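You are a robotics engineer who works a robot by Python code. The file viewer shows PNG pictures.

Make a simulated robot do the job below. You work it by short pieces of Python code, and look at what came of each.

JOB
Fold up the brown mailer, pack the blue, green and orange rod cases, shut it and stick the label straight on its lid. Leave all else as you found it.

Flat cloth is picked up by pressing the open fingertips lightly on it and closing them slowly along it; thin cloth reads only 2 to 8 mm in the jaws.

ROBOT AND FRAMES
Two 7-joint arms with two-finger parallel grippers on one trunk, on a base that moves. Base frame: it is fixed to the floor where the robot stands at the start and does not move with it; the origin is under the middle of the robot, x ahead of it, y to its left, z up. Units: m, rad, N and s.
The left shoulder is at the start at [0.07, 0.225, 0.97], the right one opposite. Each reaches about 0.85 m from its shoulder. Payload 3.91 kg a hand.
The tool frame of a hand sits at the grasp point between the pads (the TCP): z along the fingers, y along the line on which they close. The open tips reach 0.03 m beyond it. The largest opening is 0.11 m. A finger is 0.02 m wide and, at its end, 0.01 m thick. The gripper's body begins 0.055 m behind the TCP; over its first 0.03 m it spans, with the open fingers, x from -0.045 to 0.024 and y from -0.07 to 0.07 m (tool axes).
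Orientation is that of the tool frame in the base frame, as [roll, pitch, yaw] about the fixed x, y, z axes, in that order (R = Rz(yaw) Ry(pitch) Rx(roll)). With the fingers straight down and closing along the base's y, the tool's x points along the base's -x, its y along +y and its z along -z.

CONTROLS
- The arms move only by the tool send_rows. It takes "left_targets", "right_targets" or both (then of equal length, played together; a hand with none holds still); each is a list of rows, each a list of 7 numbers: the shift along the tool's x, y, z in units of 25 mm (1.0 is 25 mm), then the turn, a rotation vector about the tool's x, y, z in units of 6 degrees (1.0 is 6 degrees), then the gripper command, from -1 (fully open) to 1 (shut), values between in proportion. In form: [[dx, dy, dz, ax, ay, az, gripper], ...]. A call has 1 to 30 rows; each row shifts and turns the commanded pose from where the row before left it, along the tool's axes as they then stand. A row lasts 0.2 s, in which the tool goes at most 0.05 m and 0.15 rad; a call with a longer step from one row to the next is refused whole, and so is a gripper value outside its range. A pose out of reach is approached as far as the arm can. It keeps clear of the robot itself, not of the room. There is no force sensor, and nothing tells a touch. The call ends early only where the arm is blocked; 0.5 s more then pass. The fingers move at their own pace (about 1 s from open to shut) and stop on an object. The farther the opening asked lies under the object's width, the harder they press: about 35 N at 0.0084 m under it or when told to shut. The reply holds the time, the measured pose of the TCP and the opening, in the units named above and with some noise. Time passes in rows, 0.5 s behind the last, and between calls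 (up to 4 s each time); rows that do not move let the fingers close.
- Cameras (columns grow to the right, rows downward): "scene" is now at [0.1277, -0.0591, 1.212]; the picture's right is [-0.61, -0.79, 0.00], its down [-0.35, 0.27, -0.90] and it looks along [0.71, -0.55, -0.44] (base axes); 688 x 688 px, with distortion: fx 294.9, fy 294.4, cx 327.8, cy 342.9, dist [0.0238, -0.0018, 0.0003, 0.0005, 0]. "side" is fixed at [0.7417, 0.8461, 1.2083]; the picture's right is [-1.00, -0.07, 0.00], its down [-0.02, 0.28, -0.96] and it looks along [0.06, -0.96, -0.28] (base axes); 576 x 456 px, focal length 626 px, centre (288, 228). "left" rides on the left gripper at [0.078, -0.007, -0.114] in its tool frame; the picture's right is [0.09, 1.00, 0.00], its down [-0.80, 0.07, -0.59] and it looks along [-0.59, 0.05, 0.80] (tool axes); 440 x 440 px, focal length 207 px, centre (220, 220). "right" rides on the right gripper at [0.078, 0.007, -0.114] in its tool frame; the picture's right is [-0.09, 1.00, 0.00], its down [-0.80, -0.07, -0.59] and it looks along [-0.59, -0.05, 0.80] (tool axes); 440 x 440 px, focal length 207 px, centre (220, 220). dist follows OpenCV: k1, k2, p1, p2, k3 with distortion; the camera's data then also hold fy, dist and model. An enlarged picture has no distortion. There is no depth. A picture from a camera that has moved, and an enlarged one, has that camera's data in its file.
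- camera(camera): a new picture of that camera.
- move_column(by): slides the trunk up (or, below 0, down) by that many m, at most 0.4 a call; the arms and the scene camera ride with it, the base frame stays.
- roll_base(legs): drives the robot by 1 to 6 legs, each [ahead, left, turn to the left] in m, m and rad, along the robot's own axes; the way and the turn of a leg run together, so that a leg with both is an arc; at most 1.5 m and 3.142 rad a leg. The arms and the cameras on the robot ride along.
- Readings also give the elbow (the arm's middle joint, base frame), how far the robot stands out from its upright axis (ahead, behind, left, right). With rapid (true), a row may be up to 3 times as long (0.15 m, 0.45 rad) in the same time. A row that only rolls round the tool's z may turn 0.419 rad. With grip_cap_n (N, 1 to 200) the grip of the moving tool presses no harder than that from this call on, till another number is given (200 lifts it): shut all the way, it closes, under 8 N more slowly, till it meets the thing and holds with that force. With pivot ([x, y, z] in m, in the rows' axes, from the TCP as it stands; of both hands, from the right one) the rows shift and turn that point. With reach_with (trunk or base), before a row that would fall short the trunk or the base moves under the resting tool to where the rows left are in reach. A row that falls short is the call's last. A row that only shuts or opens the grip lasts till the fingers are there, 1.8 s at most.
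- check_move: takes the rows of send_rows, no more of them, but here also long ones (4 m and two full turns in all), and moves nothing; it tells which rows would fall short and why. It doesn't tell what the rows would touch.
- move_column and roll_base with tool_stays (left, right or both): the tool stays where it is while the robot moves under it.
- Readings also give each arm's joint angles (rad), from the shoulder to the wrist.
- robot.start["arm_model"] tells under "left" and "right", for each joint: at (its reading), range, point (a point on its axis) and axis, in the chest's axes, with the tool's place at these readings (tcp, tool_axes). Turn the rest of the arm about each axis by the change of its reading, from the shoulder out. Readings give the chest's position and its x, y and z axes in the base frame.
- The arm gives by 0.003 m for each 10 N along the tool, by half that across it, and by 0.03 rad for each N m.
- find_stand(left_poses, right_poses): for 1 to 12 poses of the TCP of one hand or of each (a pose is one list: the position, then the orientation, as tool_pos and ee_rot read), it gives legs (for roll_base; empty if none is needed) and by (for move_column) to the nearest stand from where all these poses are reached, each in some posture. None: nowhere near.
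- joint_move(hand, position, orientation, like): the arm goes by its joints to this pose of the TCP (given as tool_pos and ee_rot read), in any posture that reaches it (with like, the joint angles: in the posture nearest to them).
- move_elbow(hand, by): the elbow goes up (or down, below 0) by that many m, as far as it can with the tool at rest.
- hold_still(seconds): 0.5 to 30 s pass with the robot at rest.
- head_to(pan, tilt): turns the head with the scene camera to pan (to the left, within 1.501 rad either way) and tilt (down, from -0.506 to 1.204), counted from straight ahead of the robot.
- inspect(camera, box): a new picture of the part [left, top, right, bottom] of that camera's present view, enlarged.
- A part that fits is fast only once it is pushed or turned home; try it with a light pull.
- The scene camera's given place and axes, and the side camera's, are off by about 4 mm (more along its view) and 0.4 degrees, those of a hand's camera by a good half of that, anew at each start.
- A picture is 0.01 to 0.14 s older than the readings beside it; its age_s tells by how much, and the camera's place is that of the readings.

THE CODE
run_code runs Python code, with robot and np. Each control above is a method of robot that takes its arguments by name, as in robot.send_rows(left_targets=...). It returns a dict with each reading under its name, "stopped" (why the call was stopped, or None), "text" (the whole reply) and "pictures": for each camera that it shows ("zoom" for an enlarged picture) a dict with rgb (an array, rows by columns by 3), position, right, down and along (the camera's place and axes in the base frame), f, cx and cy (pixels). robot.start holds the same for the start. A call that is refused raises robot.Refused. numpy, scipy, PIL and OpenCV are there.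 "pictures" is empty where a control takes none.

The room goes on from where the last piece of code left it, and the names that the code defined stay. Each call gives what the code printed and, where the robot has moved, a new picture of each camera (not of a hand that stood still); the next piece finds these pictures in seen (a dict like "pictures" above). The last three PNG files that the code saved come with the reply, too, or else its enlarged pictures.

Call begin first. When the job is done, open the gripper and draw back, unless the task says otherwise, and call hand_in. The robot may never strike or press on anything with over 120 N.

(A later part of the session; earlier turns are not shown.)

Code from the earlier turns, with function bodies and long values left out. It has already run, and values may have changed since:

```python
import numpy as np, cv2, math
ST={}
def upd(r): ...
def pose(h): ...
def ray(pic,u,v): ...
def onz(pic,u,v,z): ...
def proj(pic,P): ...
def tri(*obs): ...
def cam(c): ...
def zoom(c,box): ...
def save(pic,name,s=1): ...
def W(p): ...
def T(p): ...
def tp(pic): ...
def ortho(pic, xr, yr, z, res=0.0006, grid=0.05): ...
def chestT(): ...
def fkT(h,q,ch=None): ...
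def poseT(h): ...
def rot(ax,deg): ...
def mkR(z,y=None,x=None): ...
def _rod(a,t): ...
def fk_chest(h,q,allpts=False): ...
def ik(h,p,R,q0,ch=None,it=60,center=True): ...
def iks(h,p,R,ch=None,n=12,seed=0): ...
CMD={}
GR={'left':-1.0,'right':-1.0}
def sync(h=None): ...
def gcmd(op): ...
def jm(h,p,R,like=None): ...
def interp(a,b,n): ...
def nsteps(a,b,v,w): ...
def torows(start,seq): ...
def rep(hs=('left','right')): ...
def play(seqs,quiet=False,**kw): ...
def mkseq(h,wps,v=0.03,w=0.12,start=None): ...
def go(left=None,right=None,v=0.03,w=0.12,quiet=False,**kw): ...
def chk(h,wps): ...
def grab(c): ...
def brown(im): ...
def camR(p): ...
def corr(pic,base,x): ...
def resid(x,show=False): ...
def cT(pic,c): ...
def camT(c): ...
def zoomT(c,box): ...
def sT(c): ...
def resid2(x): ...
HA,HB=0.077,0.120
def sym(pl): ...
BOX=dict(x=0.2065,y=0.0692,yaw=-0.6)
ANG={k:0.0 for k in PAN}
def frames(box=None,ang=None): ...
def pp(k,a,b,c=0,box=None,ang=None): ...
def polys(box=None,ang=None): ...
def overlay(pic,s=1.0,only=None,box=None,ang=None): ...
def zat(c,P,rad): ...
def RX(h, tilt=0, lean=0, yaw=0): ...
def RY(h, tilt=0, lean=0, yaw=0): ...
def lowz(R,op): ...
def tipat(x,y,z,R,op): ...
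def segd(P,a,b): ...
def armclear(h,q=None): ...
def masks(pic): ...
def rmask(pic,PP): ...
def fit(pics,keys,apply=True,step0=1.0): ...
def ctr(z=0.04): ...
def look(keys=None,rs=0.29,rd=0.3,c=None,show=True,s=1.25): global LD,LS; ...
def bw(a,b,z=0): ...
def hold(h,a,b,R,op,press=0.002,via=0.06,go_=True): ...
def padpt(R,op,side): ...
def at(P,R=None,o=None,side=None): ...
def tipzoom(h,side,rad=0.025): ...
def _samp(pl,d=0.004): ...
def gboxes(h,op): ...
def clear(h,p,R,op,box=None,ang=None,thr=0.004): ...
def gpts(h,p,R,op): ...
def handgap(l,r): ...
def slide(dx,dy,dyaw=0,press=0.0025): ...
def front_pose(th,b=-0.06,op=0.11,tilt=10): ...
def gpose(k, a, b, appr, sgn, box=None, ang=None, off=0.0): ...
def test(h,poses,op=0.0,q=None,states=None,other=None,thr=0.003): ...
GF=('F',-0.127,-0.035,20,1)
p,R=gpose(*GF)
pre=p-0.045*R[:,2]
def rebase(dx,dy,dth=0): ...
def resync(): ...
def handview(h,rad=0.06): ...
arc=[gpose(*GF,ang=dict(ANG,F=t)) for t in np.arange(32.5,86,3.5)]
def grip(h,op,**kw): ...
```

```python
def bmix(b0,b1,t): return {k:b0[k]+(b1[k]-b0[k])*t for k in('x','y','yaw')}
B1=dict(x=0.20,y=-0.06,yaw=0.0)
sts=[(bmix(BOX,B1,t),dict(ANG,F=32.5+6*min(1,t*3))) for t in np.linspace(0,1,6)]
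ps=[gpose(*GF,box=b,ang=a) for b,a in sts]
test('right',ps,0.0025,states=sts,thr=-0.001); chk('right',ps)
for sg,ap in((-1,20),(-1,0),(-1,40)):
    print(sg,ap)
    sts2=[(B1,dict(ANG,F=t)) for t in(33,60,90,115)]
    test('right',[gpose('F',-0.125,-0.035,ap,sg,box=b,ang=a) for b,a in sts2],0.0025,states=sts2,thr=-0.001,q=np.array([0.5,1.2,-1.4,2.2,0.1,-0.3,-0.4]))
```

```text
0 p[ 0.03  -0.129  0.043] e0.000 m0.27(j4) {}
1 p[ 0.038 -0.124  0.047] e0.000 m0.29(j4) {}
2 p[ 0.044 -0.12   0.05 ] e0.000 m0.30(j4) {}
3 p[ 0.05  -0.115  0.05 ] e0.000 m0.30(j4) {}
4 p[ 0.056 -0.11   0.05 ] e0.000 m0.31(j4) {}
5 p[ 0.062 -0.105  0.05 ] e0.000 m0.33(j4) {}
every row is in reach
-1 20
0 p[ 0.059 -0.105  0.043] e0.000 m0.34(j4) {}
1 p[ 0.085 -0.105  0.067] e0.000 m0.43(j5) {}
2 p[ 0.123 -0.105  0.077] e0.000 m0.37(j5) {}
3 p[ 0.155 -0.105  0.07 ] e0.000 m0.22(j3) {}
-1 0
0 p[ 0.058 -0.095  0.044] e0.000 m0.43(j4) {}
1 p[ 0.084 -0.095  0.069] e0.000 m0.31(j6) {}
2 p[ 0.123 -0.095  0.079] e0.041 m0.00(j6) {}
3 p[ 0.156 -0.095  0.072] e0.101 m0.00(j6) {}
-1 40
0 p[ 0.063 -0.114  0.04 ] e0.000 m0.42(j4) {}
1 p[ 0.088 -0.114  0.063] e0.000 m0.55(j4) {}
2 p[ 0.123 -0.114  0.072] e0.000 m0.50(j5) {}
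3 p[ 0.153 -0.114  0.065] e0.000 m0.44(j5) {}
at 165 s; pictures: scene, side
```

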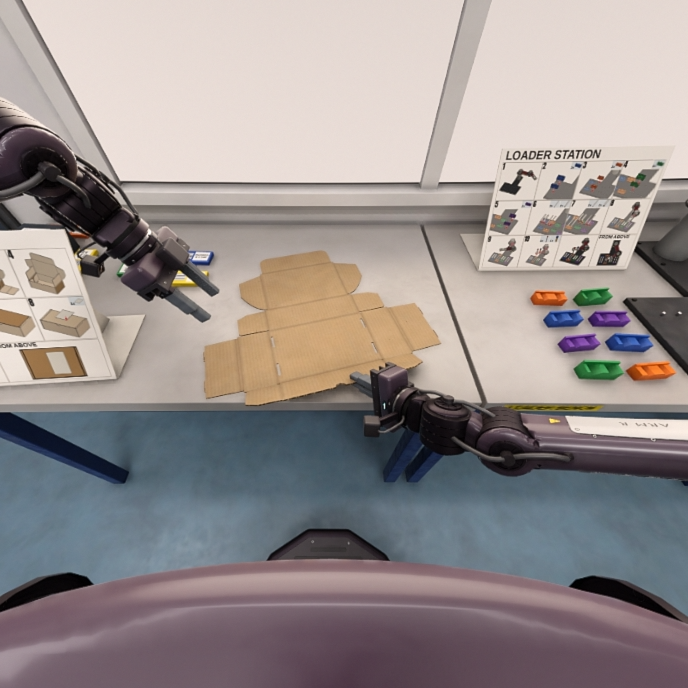

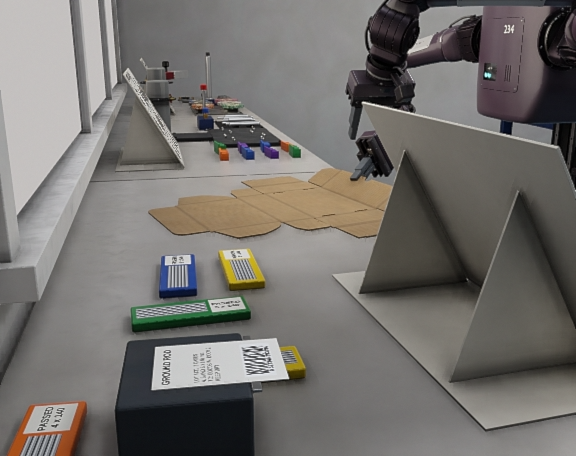

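```python
go(right=ps[1:],v=0.006,w=0.03)
BOX.update(B1); go(right=gpose(*GF),v=0.003,w=0.03)
grip('right',0.025)
p,R=CMD['right']; go(right=[(p-0.04*R[:,2],),(p-0.05*R[:,2]+[0,0,0.05],)],quiet=True)
look(['x','y','yaw','F'],show=False)
GF=('F',-0.125,-0.035,25,-1)
p,R=gpose(*GF); pre=p-0.045*R[:,2]
Rm=CMD['right'][1]
q=np.array(ST['right_joint angles']); q[6]-=np.pi
jm('right',pre+[-0.01,0,0.06],R,q); rep(['right']); print(ST['right_joint angles'])
go(right=(pre,R),quiet=True); go(right=(p,R),v=0.008)
save(overlay(handview('right'),1.2),'a.png')
```

```text
r p [ 0.0622 -0.1041  0.051 ] err mm [0.4 1.1 1.2] deg [-0.5 -0.2 -0. ] open 0.0028 jm 0.16(j7)
r p [ 0.0569 -0.106   0.043 ] err mm [-0.2 -0.8 -0.1] deg [-0.4 -0.1 -0.2] open 0.0028 jm 0.34(j4)
r p [ 0.0572 -0.1048  0.0424] err mm [ 0.2  0.5 -0.7] deg [ 0.1  0.1 -0.1] open 0.0244 jm 0.34(j4)
fit {'x': 0.2005, 'y': -0.059, 'yaw': 1.1, 'F': 3.5} cost 11081
r p [-0.0015 -0.1299  0.0685] err mm [-0.6 -0.4  0.3] deg [ 0.1  0.3 -0.3] open 0.0244 jm 0.34(j4)
[0.393, 0.93, -1.642, 2.176, 1.042, -0.199, -1.087]
r p [ 0.04   -0.1128  0.0243] err mm [-9.4 -3.2 18.6] deg [ 0.2 -0.7 -0.7] open 0.0187 jm 0.49(j5)
at 181 s; pictures: scene, right, left, side, a.png
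```

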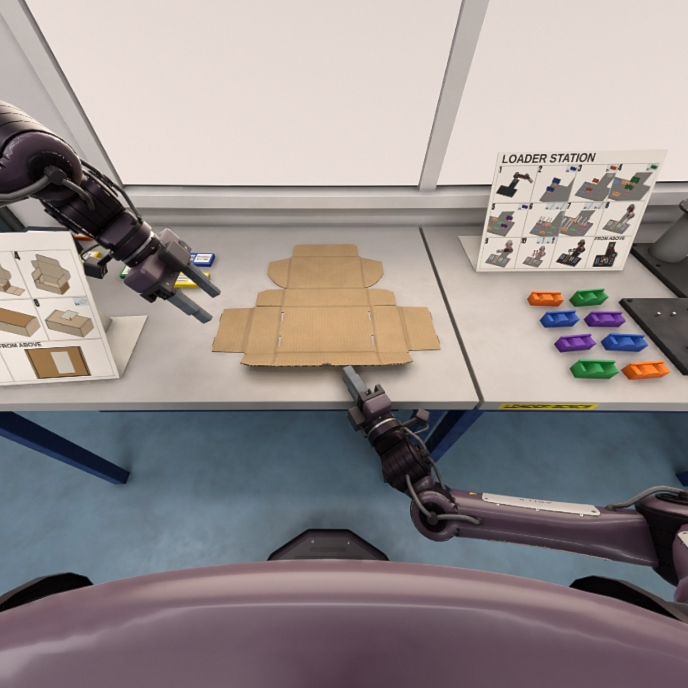

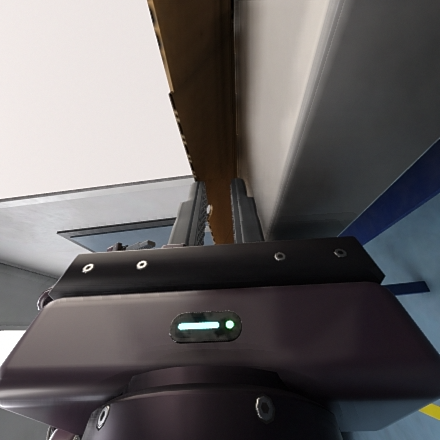

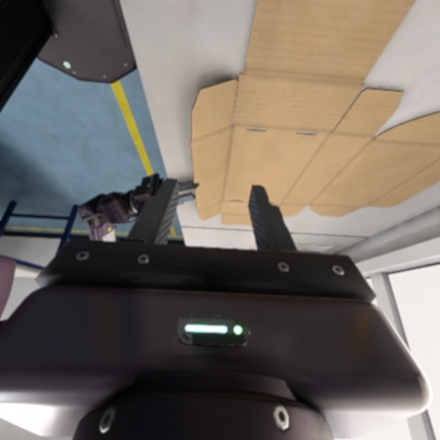

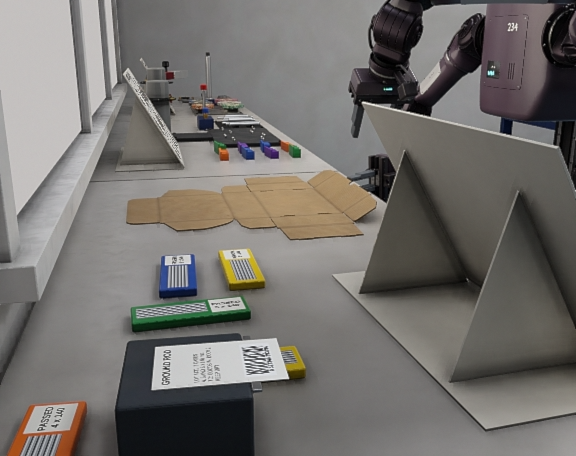

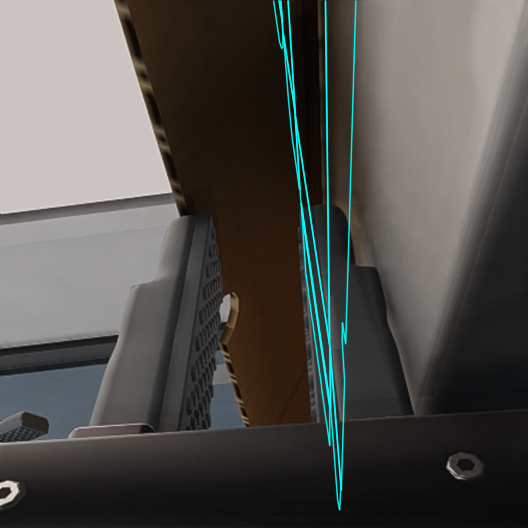

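```python
pm,Rm=poseT('right')
go(right=[(pm+[-0.012,-0.004,0.006],),(pm+[-0.06,-0.025,0.015],),(pm+[-0.06,-0.025,0.06],)],v=0.03)
def lowest(h,p,R,op):
    m=1
    for n,lo,hi in gboxes(h,op):
        C=np.array([[a,b,c] for a in(lo[0],hi[0]) for b in(lo[1],hi[1]) for c in(lo[2],hi[2])])@R.T+p
        C=C[C[:,0]>-0.02]
        if len(C): m=min(m,C[:,2].min()+(0.006 if n.startswith('tip') else 0))
    return m
_play0=play
def play(seqs,quiet=False,guard=True,**kw):
    if guard:
        for h,s in seqs.items():
            for p,R,g in s:
                l=lowest(h,p,R,(1-g)/2*0.11)
                if l<0: raise RuntimeError('table guard %s %s %.4f'%(h,p,l))
    return _play0(seqs,quiet,**kw)
ANG['F']=32.5
look(None)
br,bg=masks(LS); br2,bg2=masks(LD)
save(np.hstack([(br*255+bg*100).astype(np.uint8)[:456+150][150:],(br2*255+bg2*100).astype(np.uint8)]),'b.png',0.6)
```

```text
r p [-0.0195 -0.1373  0.0835] err mm [ 0.5  0.5 -0.8] deg [ 0.1  0.  -0.1] open 0.0247 jm 0.25(j4)
at 185 s; pictures: scene, right, left, side, a.png, b.png
```

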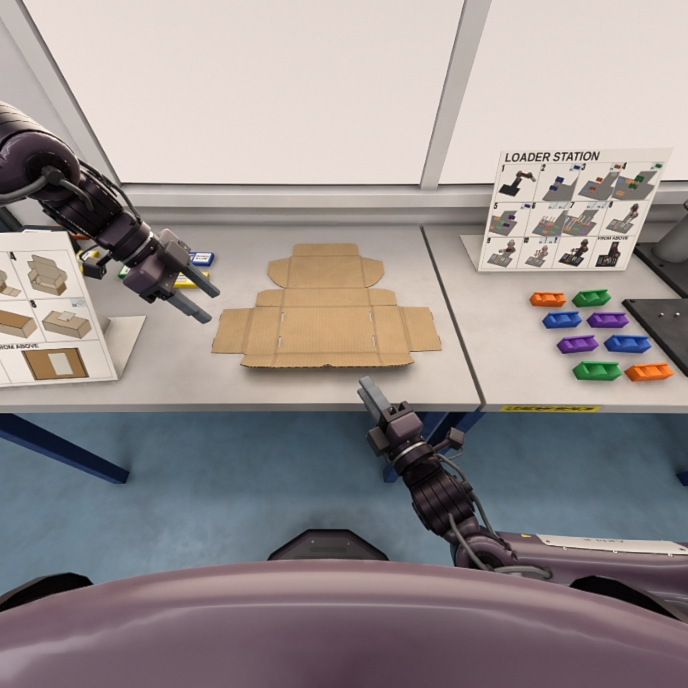

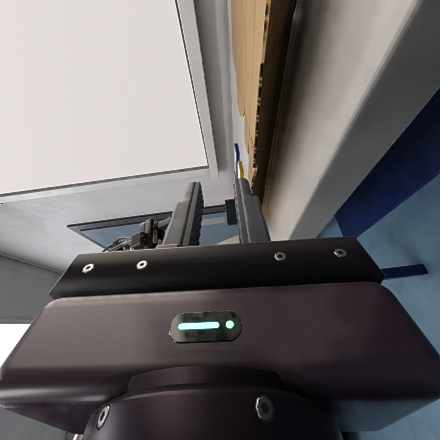

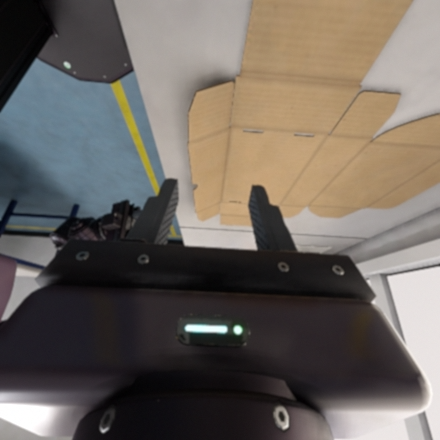

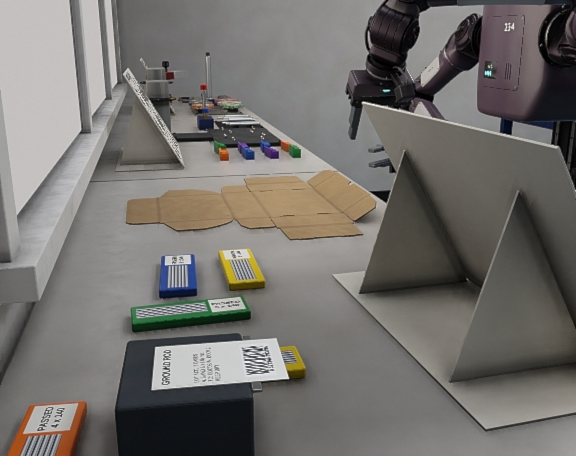

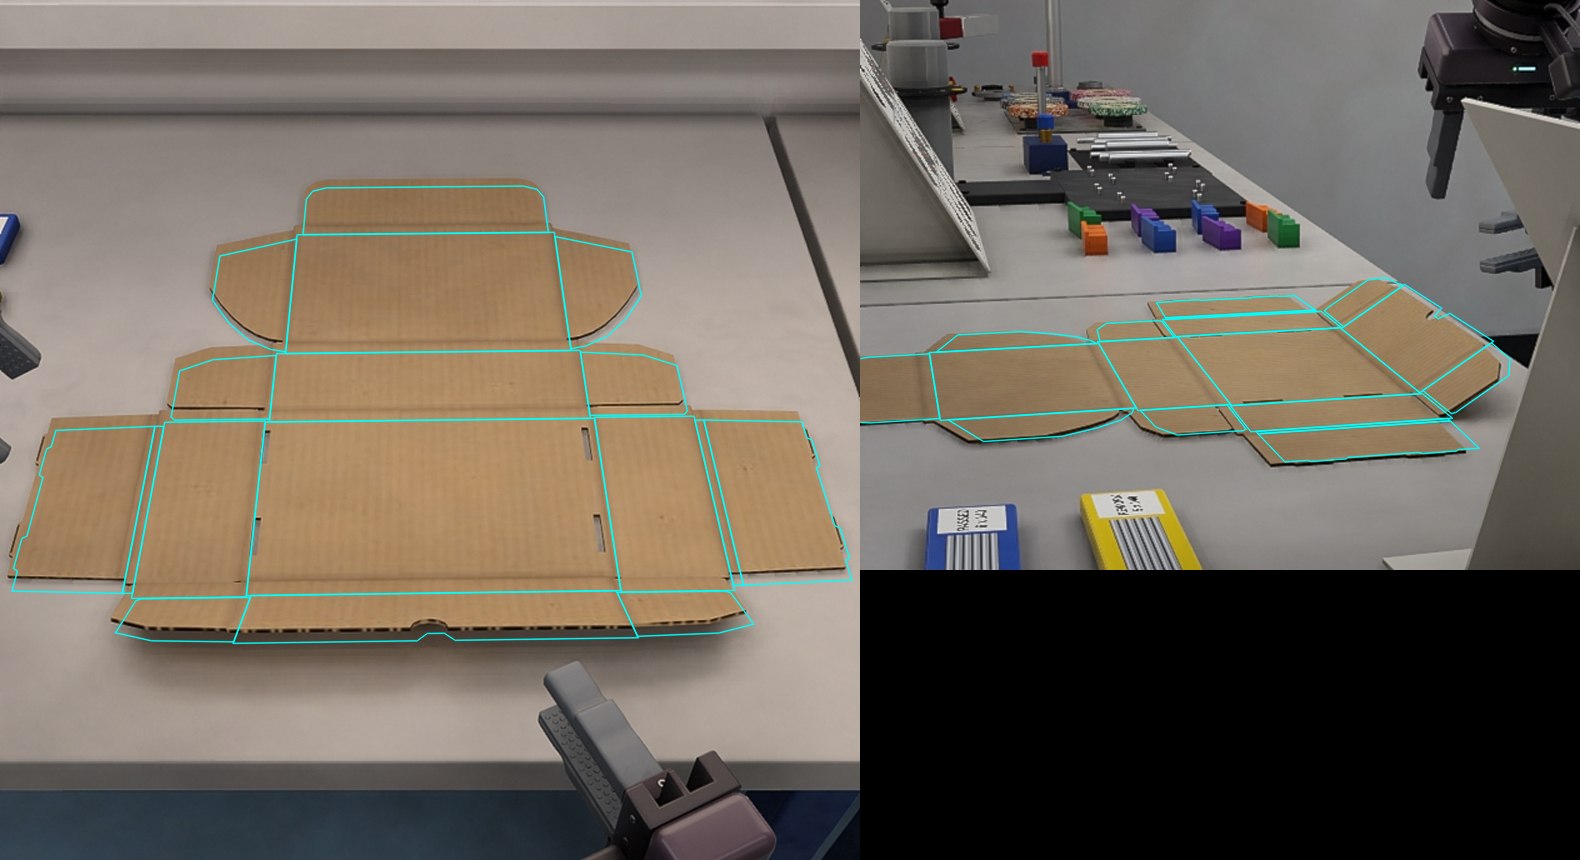

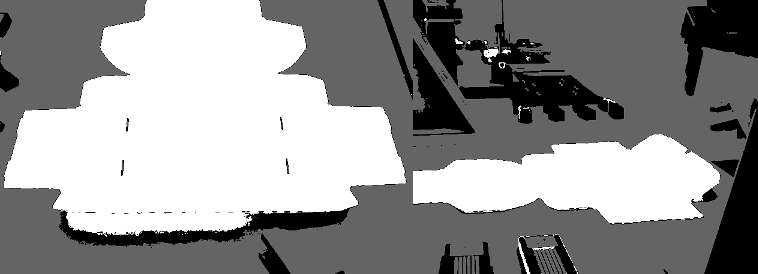

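```python
def masks(pic):
    f=cv2.GaussianBlur(pic['rgb'],(0,0),0.7).astype(np.float32); R_,G_,B_=f[...,0],f[...,1],f[...,2]
    c=(R_-B_)/(R_+B_+1); gr=(G_-B_)/(R_-B_+1e-3)
    br=(c>0.185)&(c<0.75)&(gr>0.35)&(gr<0.8)&(R_>30)
    bg=(~br)&(((f.min(2)>95)&(c<0.1)&(c>-0.01))|((f.min(2)>60)&(c>0.07)&(c<0.165)&(gr>0.35)))
    return br,bg
fit([LS,LD],['x','y','yaw','F'])
br,bg=masks(LS); br2,bg2=masks(LD)
save(np.hstack([(br*255+bg*100).astype(np.uint8)[:456+150][150:],(br2*255+bg2*100).astype(np.uint8)]),'b.png',0.6)
sts=[(dict(BOX),dict(ANG,F=t)) for t in(ANG['F'],60,85)]
p,R=gpose(*GF); pre=p-0.045*R[:,2]
test('right',[(pre,R),(p,R)],0.025)
q=test('right',[gpose(*GF,box=b,ang=a) for b,a in sts],0.0025,states=sts,thr=-0.001)
```

```text
fit {'x': 0.2113, 'y': -0.0555, 'yaw': 0.9, 'F': 29.0} cost 3741
0 p[ 0.034 -0.125  0.057] e0.000 m0.25(j4) {}
1 p[ 0.069 -0.106  0.038] e0.000 m0.40(j4) {'tip+:table': 2.6, 'body:table': 2.4}
0 p[ 0.069 -0.106  0.038] e0.000 m0.40(j4) {}
1 p[ 0.097 -0.105  0.066] e0.000 m0.51(j5) {}
2 p[ 0.128 -0.105  0.076] e0.000 m0.42(j5) {}
at 185 s; pictures: b.png
```

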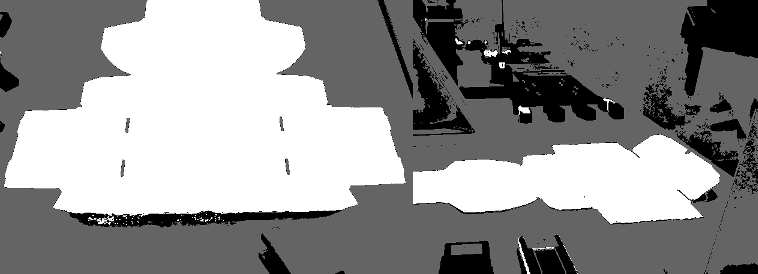

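```python
ANG['F']=32.5; GF=('F',-0.127,-0.035,20,-1)
p,R=gpose(*GF); pre=p-0.045*R[:,2]
go(right=(pre,R,0.018),quiet=True); go(right=(p,R),v=0.008)
grip('right',0.0,grip_cap_n=25)
assert 0.0015<ST['right_opening']<0.004
def arcmove(h,G,key,t0,t1,step=3,**kw):
    n=max(1,int(math.ceil(abs(t1-t0)/step)))
    r=play({h:[(*gpose(*G,ang=dict(ANG,**{key:t})),GR[h]) for t in np.linspace(t0,t1,n+1)[1:]]},**kw); ANG[key]=t1; return r
arcmove('right',GF,'F',32.5,85)
look(None,show=False); im1=overlay(LD)
arcmove('right',GF,'F',85,62)
grip('right',0.04)
look(['x','y','yaw','F'],show=False); save(np.hstack([im1,overlay(LD)]),'a.png')
```

```text
r p [ 0.0695 -0.103   0.0415] err mm [ 0.4  0.1 -1.6] deg [0.1 0.2 0.1] open 0.0177 jm 0.37(j4)
r p [ 0.0695 -0.1036  0.042 ] err mm [ 0.4 -0.5 -1.1] deg [ 0.2 -0.1  0. ] open 0.0025 jm 0.37(j4)
r p [ 0.1287 -0.0991  0.0791] err mm [0.5 3.  0.1] deg [ 0.  -0.2  0.2] open 0.0025 jm 0.01(j5)
r p [ 0.0985 -0.1002  0.0704] err mm [0.2 2.5 0.3] deg [ 0.1  0.1 -0.1] open 0.0025 jm 0.38(j5)
r p [ 0.0987 -0.0999  0.0708] err mm [0.4 2.7 0.7] deg [ 0.1  0.2 -0.1] open 0.0399 jm 0.37(j5)
fit {'x': 0.2115, 'y': -0.0527, 'yaw': 0.9, 'F': 36.5} cost 5382
at 198 s; pictures: scene, right, side, a.png
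```

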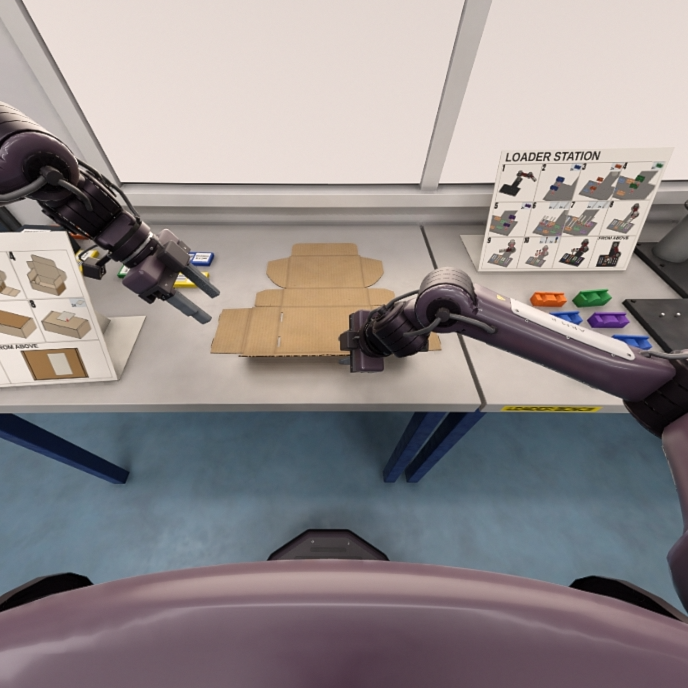

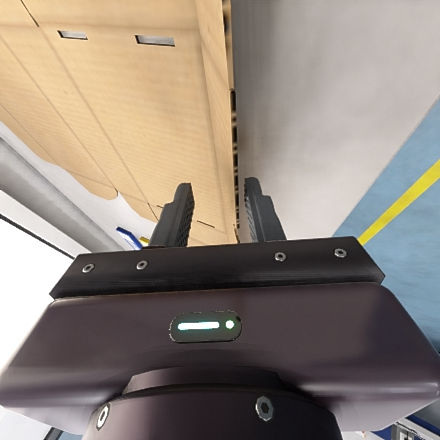

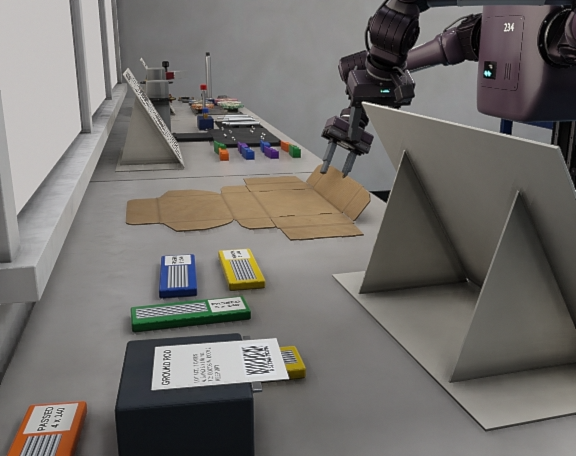

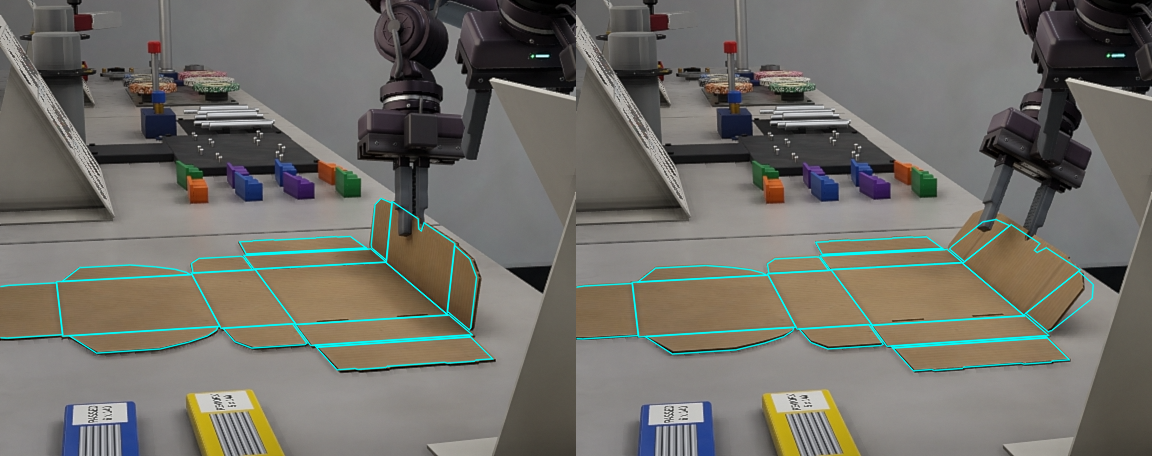

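```python
fit([LD],['F'])
hp=camT('right')
fit([hp],['F'],apply=False)
ims=[overlay(LD),np.vstack([overlay(hp),np.zeros((16,440,3),np.uint8)])]
save(np.hstack(ims),'a.png',1.3)
```

```text
fit {'F': 50.5} cost 1444
fit {'F': 51.0} cost 1122
at 198 s; pictures: a.png
```

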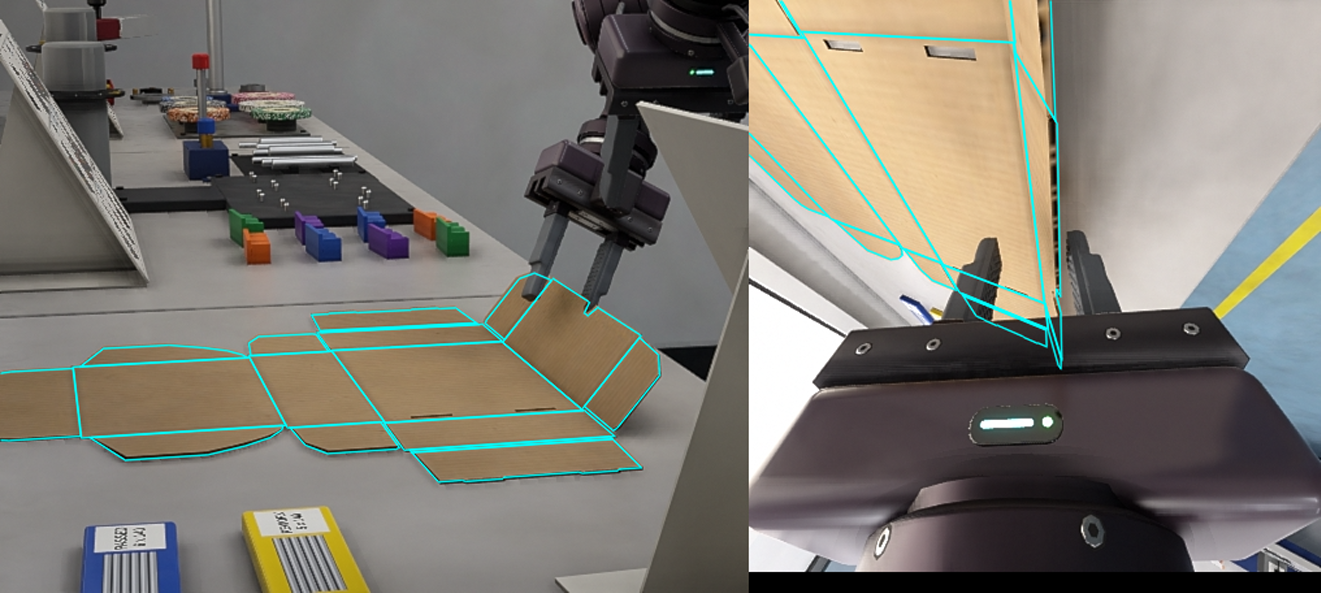

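```python
p,R=CMD['right']; go(right=(p-0.035*R[:,2],),quiet=True)
GF=('F',-0.125,-0.02,40,-1); ANG['F']=51
p,R=gpose(*GF); pre=p-0.04*R[:,2]
q=ik('right',pre,R,ST['right_joint angles'])[0]
go(right=(pre+[0,0,0.005],R,0.02),quiet=True); upd(robot.move_elbow(hand='right',by=0.04)); jm('right',pre,R,ST['right_joint angles'])
go(right=(p,R),v=0.008); grip('right',0.0,quiet=True)
assert 0.0015<ST['right_opening']<0.004
def sidefit(keys,**kw):
    global LD
    LD=zat('side',np.array(ctr())+[0,0,0.03],0.27); fit([LD],keys,**kw)
arcmove('right',GF,'F',51,85); robot.hold_still(seconds=20)
arcmove('right',GF,'F',85,58,quiet=True); grip('right',0.04,quiet=True); sidefit(['F'])
save(overlay(LD),'a.png')
```

```text
r p [ 0.0914 -0.093   0.0561] err mm [ 0.9  1.  -0.2] deg [-0.2  0.2 -0. ] open 0.0197 jm 0.51(j4)
r p [ 0.1318 -0.0953  0.0702] err mm [ 2.8 -1.9 -1.6] deg [ 0. -0. -0.] open 0.0029 jm 0.51(j5)
fit {'F': 56.5} cost 1794
at 232 s; pictures: scene, right, side, a.png
```

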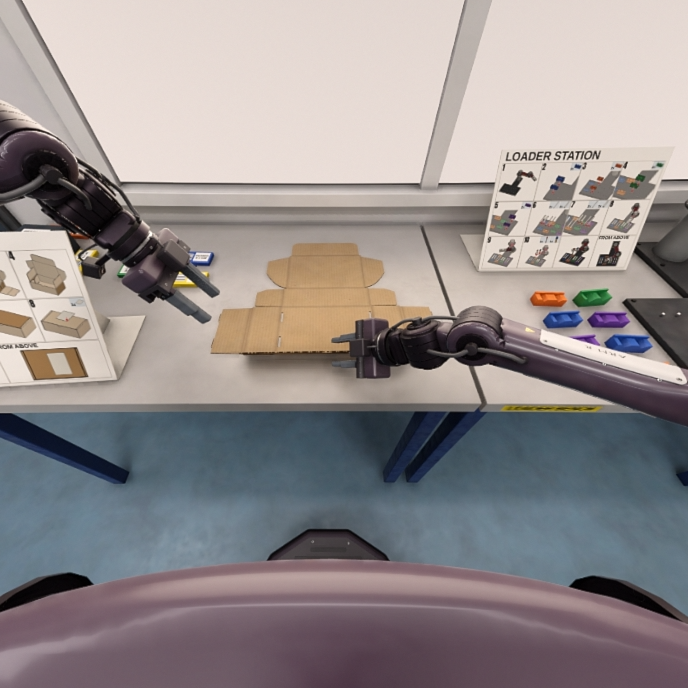

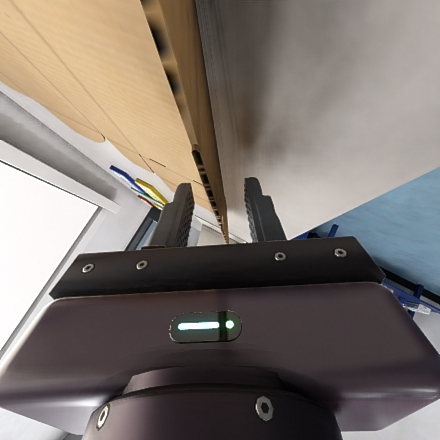

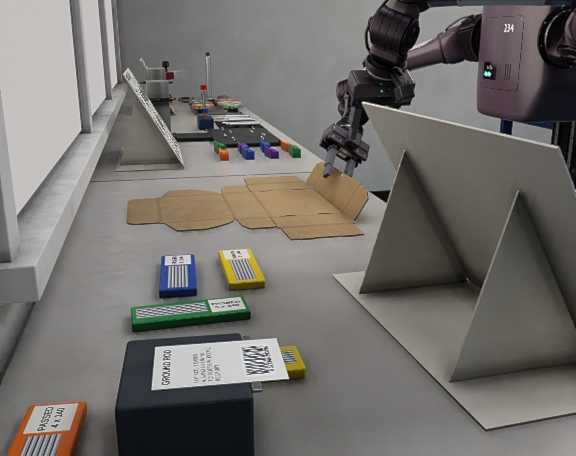

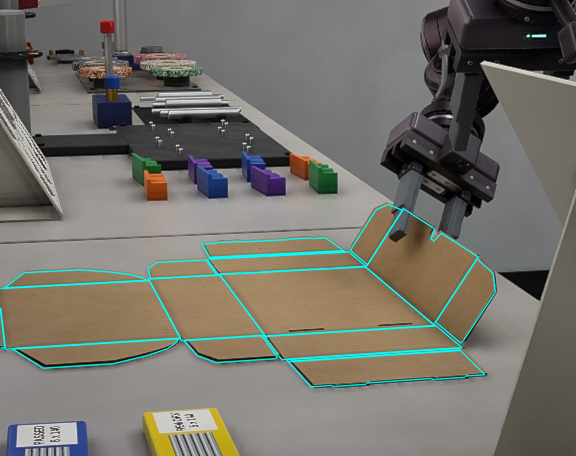

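```python
sidefit(['x','yaw','F']); robot.hold_still(seconds=20); sidefit(['F'])
sts=[(dict(BOX),dict(ANG,F=t)) for t in(ANG['F'],90,125)]
q=test('right',[gpose(*GF,box=b,ang=a) for b,a in sts],0.0025,states=sts,thr=-0.001)
go(right=gpose(*GF),quiet=True,v=0.004); grip('right',0.0,quiet=True)
assert 0.0015<ST['right_opening']<0.004
arcmove('right',GF,'F',ANG['F'],125); robot.hold_still(seconds=2)
sidefit(['x','yaw','F'],apply=False); im=overlay(LD)
arcmove('right',GF,'F',125,88,quiet=True); grip('right',0.05,quiet=True); sidefit(['x','yaw','F'])
save(np.hstack([im,overlay(LD)]),'a.png')
```

```text
fit {'x': 0.2098, 'yaw': 1.0, 'F': 59.0} cost 1549
fit {'F': 59.0} cost 1533
0 p[ 0.097 -0.094  0.062] e0.000 m0.58(j4) {}
1 p[ 0.133 -0.093  0.072] e0.000 m0.50(j5) {}
2 p[ 0.174 -0.093  0.059] e0.000 m0.27(j3) {}
r p [ 0.1761 -0.094   0.0599] err mm [ 1.9 -1.3  0.7] deg [ 0.3 -0.2 -0. ] open 0.0028 jm 0.24(j3)
fit {'x': 0.2123, 'yaw': 1.4, 'F': 124.0} cost 1370
fit {'x': 0.2098, 'yaw': 1.1, 'F': 88.0} cost 1486
at 266 s; pictures: scene, right, side, a.png
```

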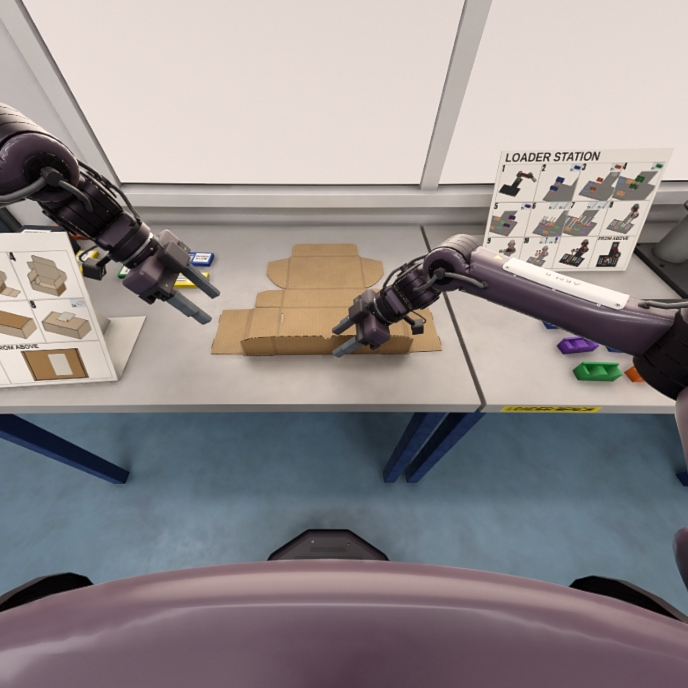

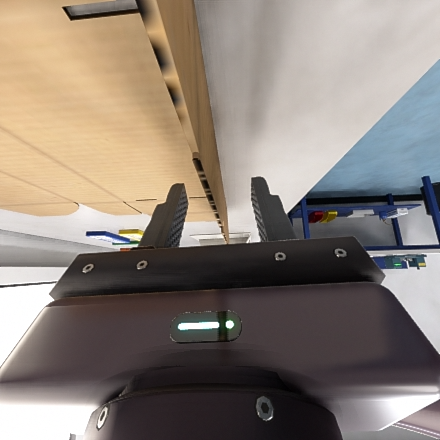

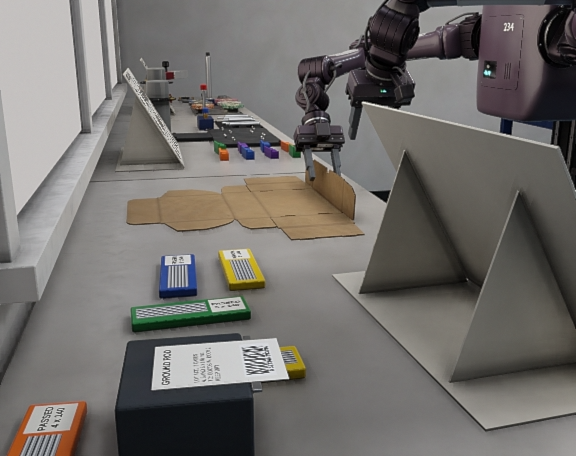

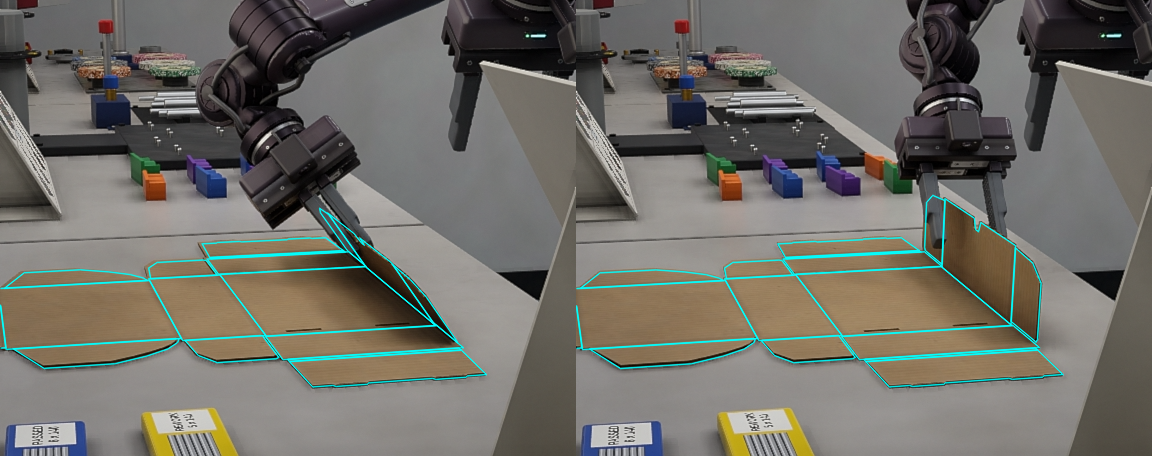

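```python
look(['x','y','yaw'],show=False)
def tipbox(phi,box=None,edge='B'):
    b=dict(box or BOX); Rz=rot('z',b['yaw'])
    Rl,h={'B':(rot('y',phi),np.array([HA,0,0])),'L':(rot('x',-phi),np.array([0,HB,0])),'R':(rot('x',phi),np.array([0,-HB,0]))}[edge]
    d=Rz@(h-Rl@h); b.update(x=b['x']+d[0],y=b['y']+d[1],z=0.0011+d[2],R=Rl); return b
sts=[(tipbox(f),dict(ANG,B=f)) for f in(0,20,40,55)]
print(polys(*sts[-1])['tuck'][:,2].round(4))
Rl=RX('left',30); P=bw(0.104,0.08); HL=(tipat(P[0],P[1],0.0,Rl,0.0),Rl,0.0)
print([clear('left',*HL,*s,thr=0.006) for s in sts[-1:]]); print(ik('left',HL[0],Rl,ST['left_joint angles'])[:3])
for ap,b in((45,-0.05),(55,-0.08),(62,-0.095)):
    print(ap,b); G=('F',-0.125,b,ap,-1)
    test('right',[gpose(*G,box=b_,ang=a) for b_,a in sts],0.0025,states=sts,thr=-0.001+0.0005,other=HL)
```

```text
fit {'x': 0.2095, 'y': -0.054, 'yaw': 1.1} cost 3878
[0.0011 0.0011 0.0011 0.0011 0.0011 0.0011 0.0011 0.0011]
[{'tip+:B': -1.9, 'tip-:B': -1.8, 'tip+:table': -0.7, 'tip-:table': -0.7}]
(array([ 1.4373,  0.0311, -2.5656,  0.2461, -0.007 ,  1.2179,  1.4775]), np.float64(0.024929582606827677), np.float64(0.0))
45 -0.05
0 p[ 0.131 -0.127  0.07 ] e0.000 m0.55(j5) {} gap 0.1852
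1 p[ 0.165 -0.126  0.12 ] e0.000 m0.45(j5) {} gap 0.1672
2 p[ 0.213 -0.125  0.155] e0.000 m0.26(j3) {} gap 0.1554
3 p[ 0.255 -0.124  0.169] e0.059 m0.00(j4) {} gap 0.1442
55 -0.08
0 p[ 0.132 -0.16   0.066] e0.000 m0.62(j5) {} gap 0.2105
1 p[ 0.164 -0.159  0.116] e0.000 m0.51(j5) {} gap 0.1949
2 p[ 0.211 -0.159  0.151] e0.000 m0.40(j3) {} gap 0.1826
3 p[ 0.252 -0.158  0.166] e0.035 m0.00(j4) {} gap 0.1733
62 -0.095
0 p[ 0.133 -0.177  0.063] e0.000 m0.66(j5) {} gap 0.224
1 p[ 0.163 -0.176  0.113] e0.000 m0.55(j5) {} gap 0.2095
2 p[ 0.209 -0.176  0.149] e0.000 m0.48(j6) {} gap 0.197
3 p[ 0.25  -0.175  0.165] e0.020 m0.00(j4) {} gap 0.1884
at 266 s; pictures: 334_zoom.png, 336_zoom.png
```

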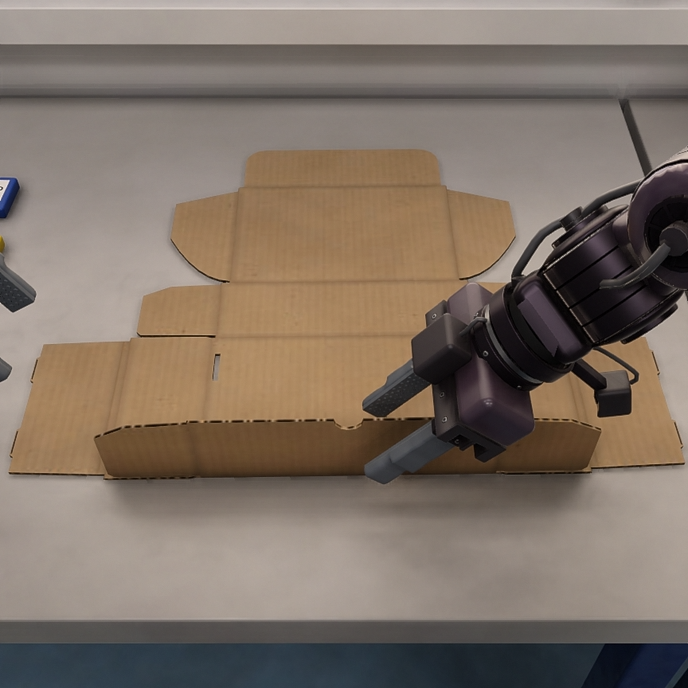

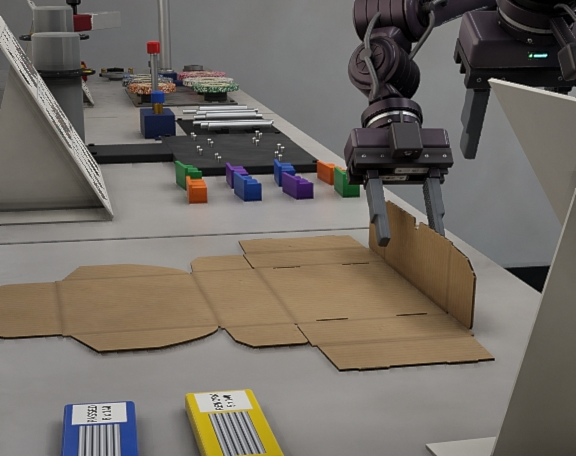

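```python
p,R=CMD['right']; go(right=[(p-0.04*R[:,2],),([0.05,-0.22,0.2],)],left=([0.08,0.14,0.2],RX('left',30)),quiet=True)
rebase(0.115,0.0)
print(ik('left',HL[0],Rl,ST['left_joint angles'])[:3])
GF=('F',-0.125,-0.07,52,-1)
sts=[(tipbox(f),dict(ANG,B=f)) for f in(0,20,40,55,60)]
q=test('right',[gpose(*GF,box=b_,ang=a) for b_,a in sts],0.0025,states=sts,thr=-0.0005,other=HL)
```

```text
chest [-0.2826 -0.0613  0.3562]
(array([ 1.4673,  0.5237, -1.7081,  1.1294, -1.0407,  0.4178,  0.6845]), np.float64(2.1376749175371375e-16), np.float64(0.42538451108887365))
0 p[ 0.132 -0.149  0.068] e0.000 m0.53(j4) {} gap 0.2019
1 p[ 0.164 -0.149  0.117] e0.000 m0.51(j5) {} gap 0.1856
2 p[ 0.211 -0.148  0.152] e0.000 m0.47(j5) {} gap 0.1734
3 p[ 0.253 -0.147  0.167] e0.000 m0.47(j3) {} gap 0.1635
4 p[ 0.268 -0.147  0.17 ] e0.000 m0.37(j6) {} gap 0.1616
at 272 s; pictures: scene, right, left, side
```

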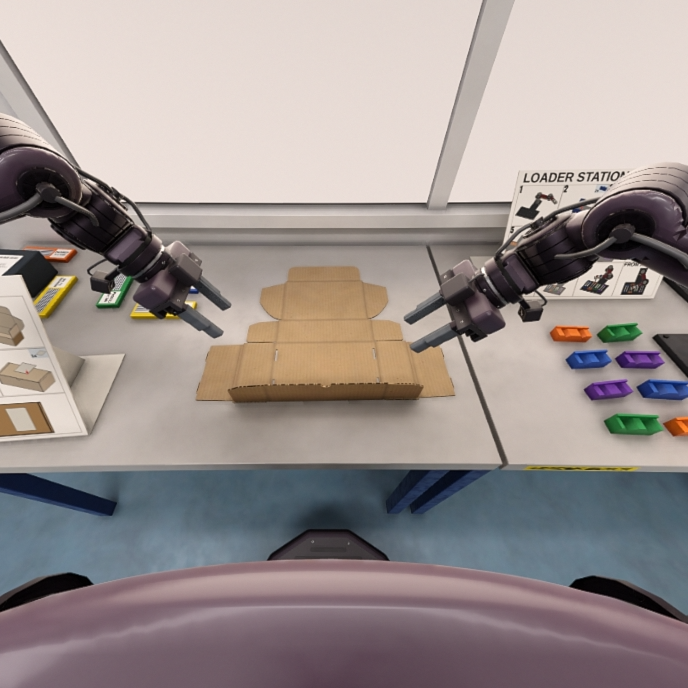

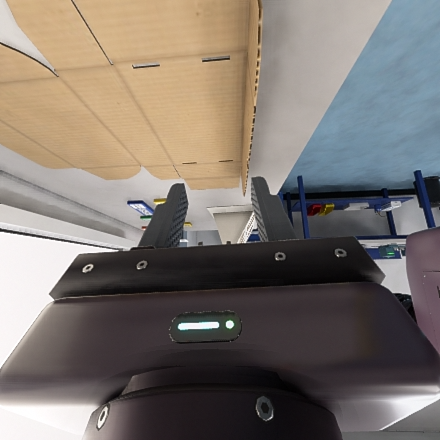

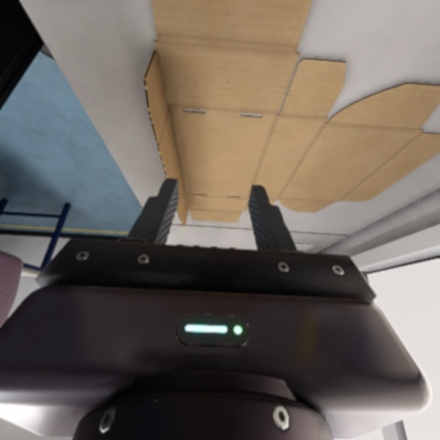

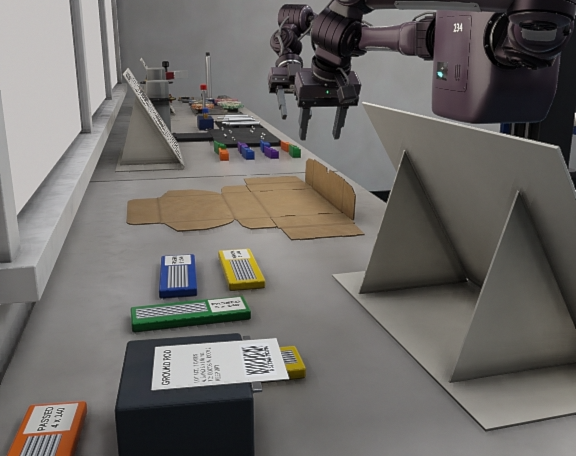

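```python
print('clear',armclear('left'))
def pinch(h,G,op=0.02,back=0.04,via=None,check=True):
    p,R=gpose(*G); pre=p-back*R[:,2]
    go(**{h:(via or [])+[(pre,R,op)]},quiet=True); go(**{h:(p,R)},v=0.008,quiet=True)
    grip(h,0.0,grip_cap_n=25)
    if check: assert 0.0012<ST[h+'_opening']<0.0045
pinch('right',GF)
go(left=([0.28,0.08,0.16],Rl,0.0),quiet=True)
hold('left',0.102,0.07,Rl,0.0,press=0.003)
print('clear',armclear('left'))
B0=dict(BOX)
play({'right':[(*gpose(*GF,box=tipbox(f,B0),ang=dict(ANG,B=f)),1.0) for f in np.arange(2,59,2)]})
LD=zat('side',np.array(ctr())+[0.03,0,0.05],0.3); save(overlay(LD,1.2,box=tipbox(58,B0),ang=dict(ANG,B=58)),'a.png')
```

```text
clear 0.13315865730263143
r p [ 0.1335 -0.1498  0.0683] err mm [ 1.5 -0.6  0.8] deg [ 0.1 -0.   0. ] open 0.0027 jm 0.52(j4)
l p [0.3102 0.0325 0.0337] err mm [ 0.1 -0.4  4.3] deg [-0.2 -0.1 -0.2] open 0.0 jm 0.58(j5)
clear 0.12895563190620912
r p [ 0.2626 -0.148   0.1703] err mm [ 0.7 -1.4  1.4] deg [-0.3 -0.1 -0. ] open 0.0027 jm 0.33(j6)
at 288 s; pictures: scene, right, left, side, a.png
```

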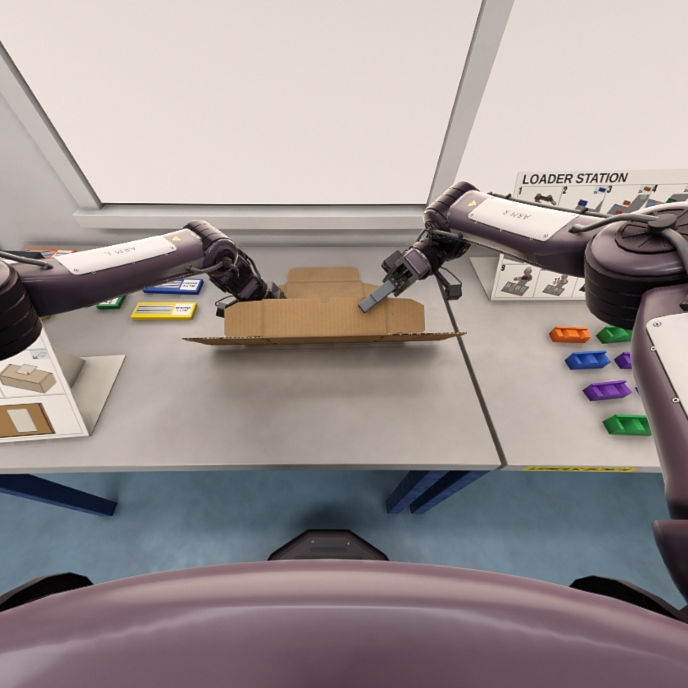

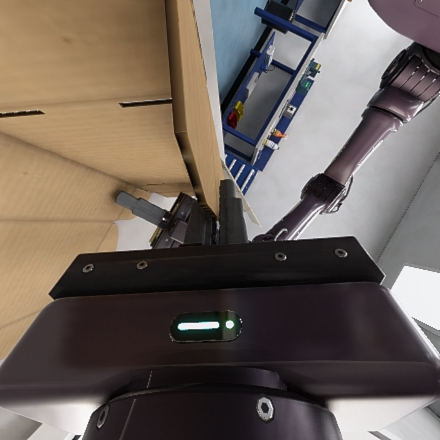

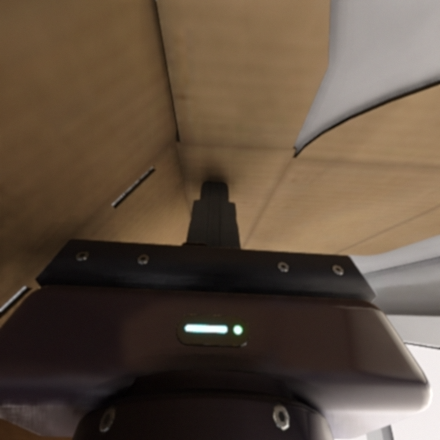

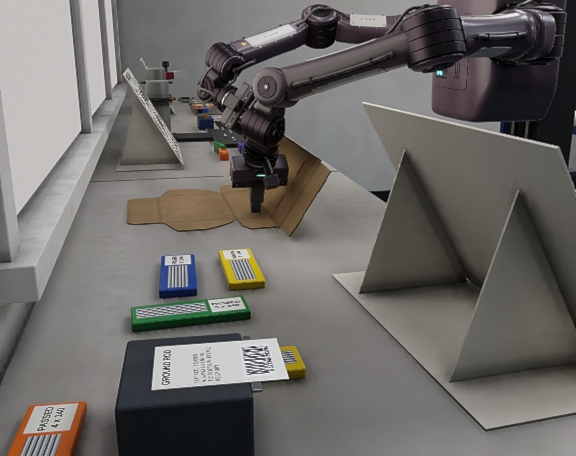

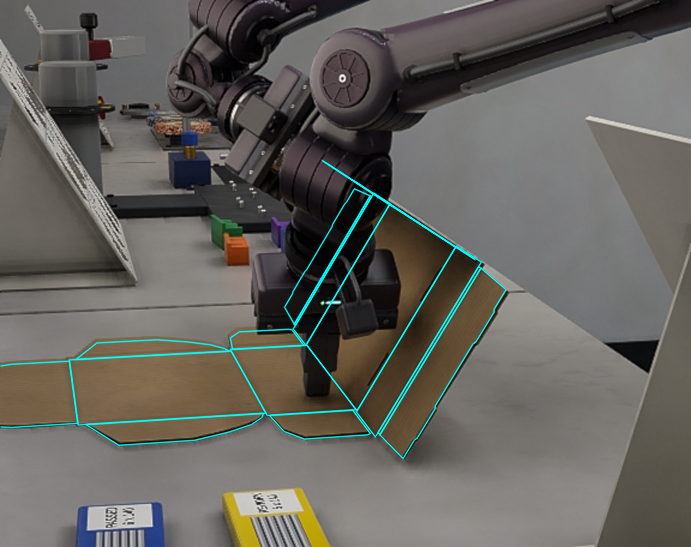

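```python
robot.hold_still(seconds=30); robot.hold_still(seconds=30)
play({'right':[(*gpose(*GF,box=tipbox(f,B0),ang=dict(ANG,B=f)),1.0) for f in np.arange(56,33,-2)]},quiet=True)
go(left=[(CMD['left'][0]+[0,0.005,0.02],),(CMD['left'][0]+[0,0.08,0.13],),([0.2,0.2,0.2],)],quiet=True)
play({'right':[(*gpose(*GF,box=tipbox(f,B0),ang=dict(ANG,B=f)),1.0) for f in np.arange(32,-1,-2)]})
ANG['B']=30; LD=zat('side',np.array(ctr())+[0.08,0,0.05],0.33); fit([LD],['B','lid','tuck']); save(overlay(LD,1.2),'a.png')
```

```text
r p [ 0.134  -0.1507  0.0698] err mm [ 2.  -1.5  2.3] deg [ 0.3  0.2 -0.1] open 0.0027 jm 0.51(j4)
fit {'B': 30.5, 'lid': 3.5, 'tuck': -0.5} cost 2299
at 357 s; pictures: scene, right, left, side, a.png
```

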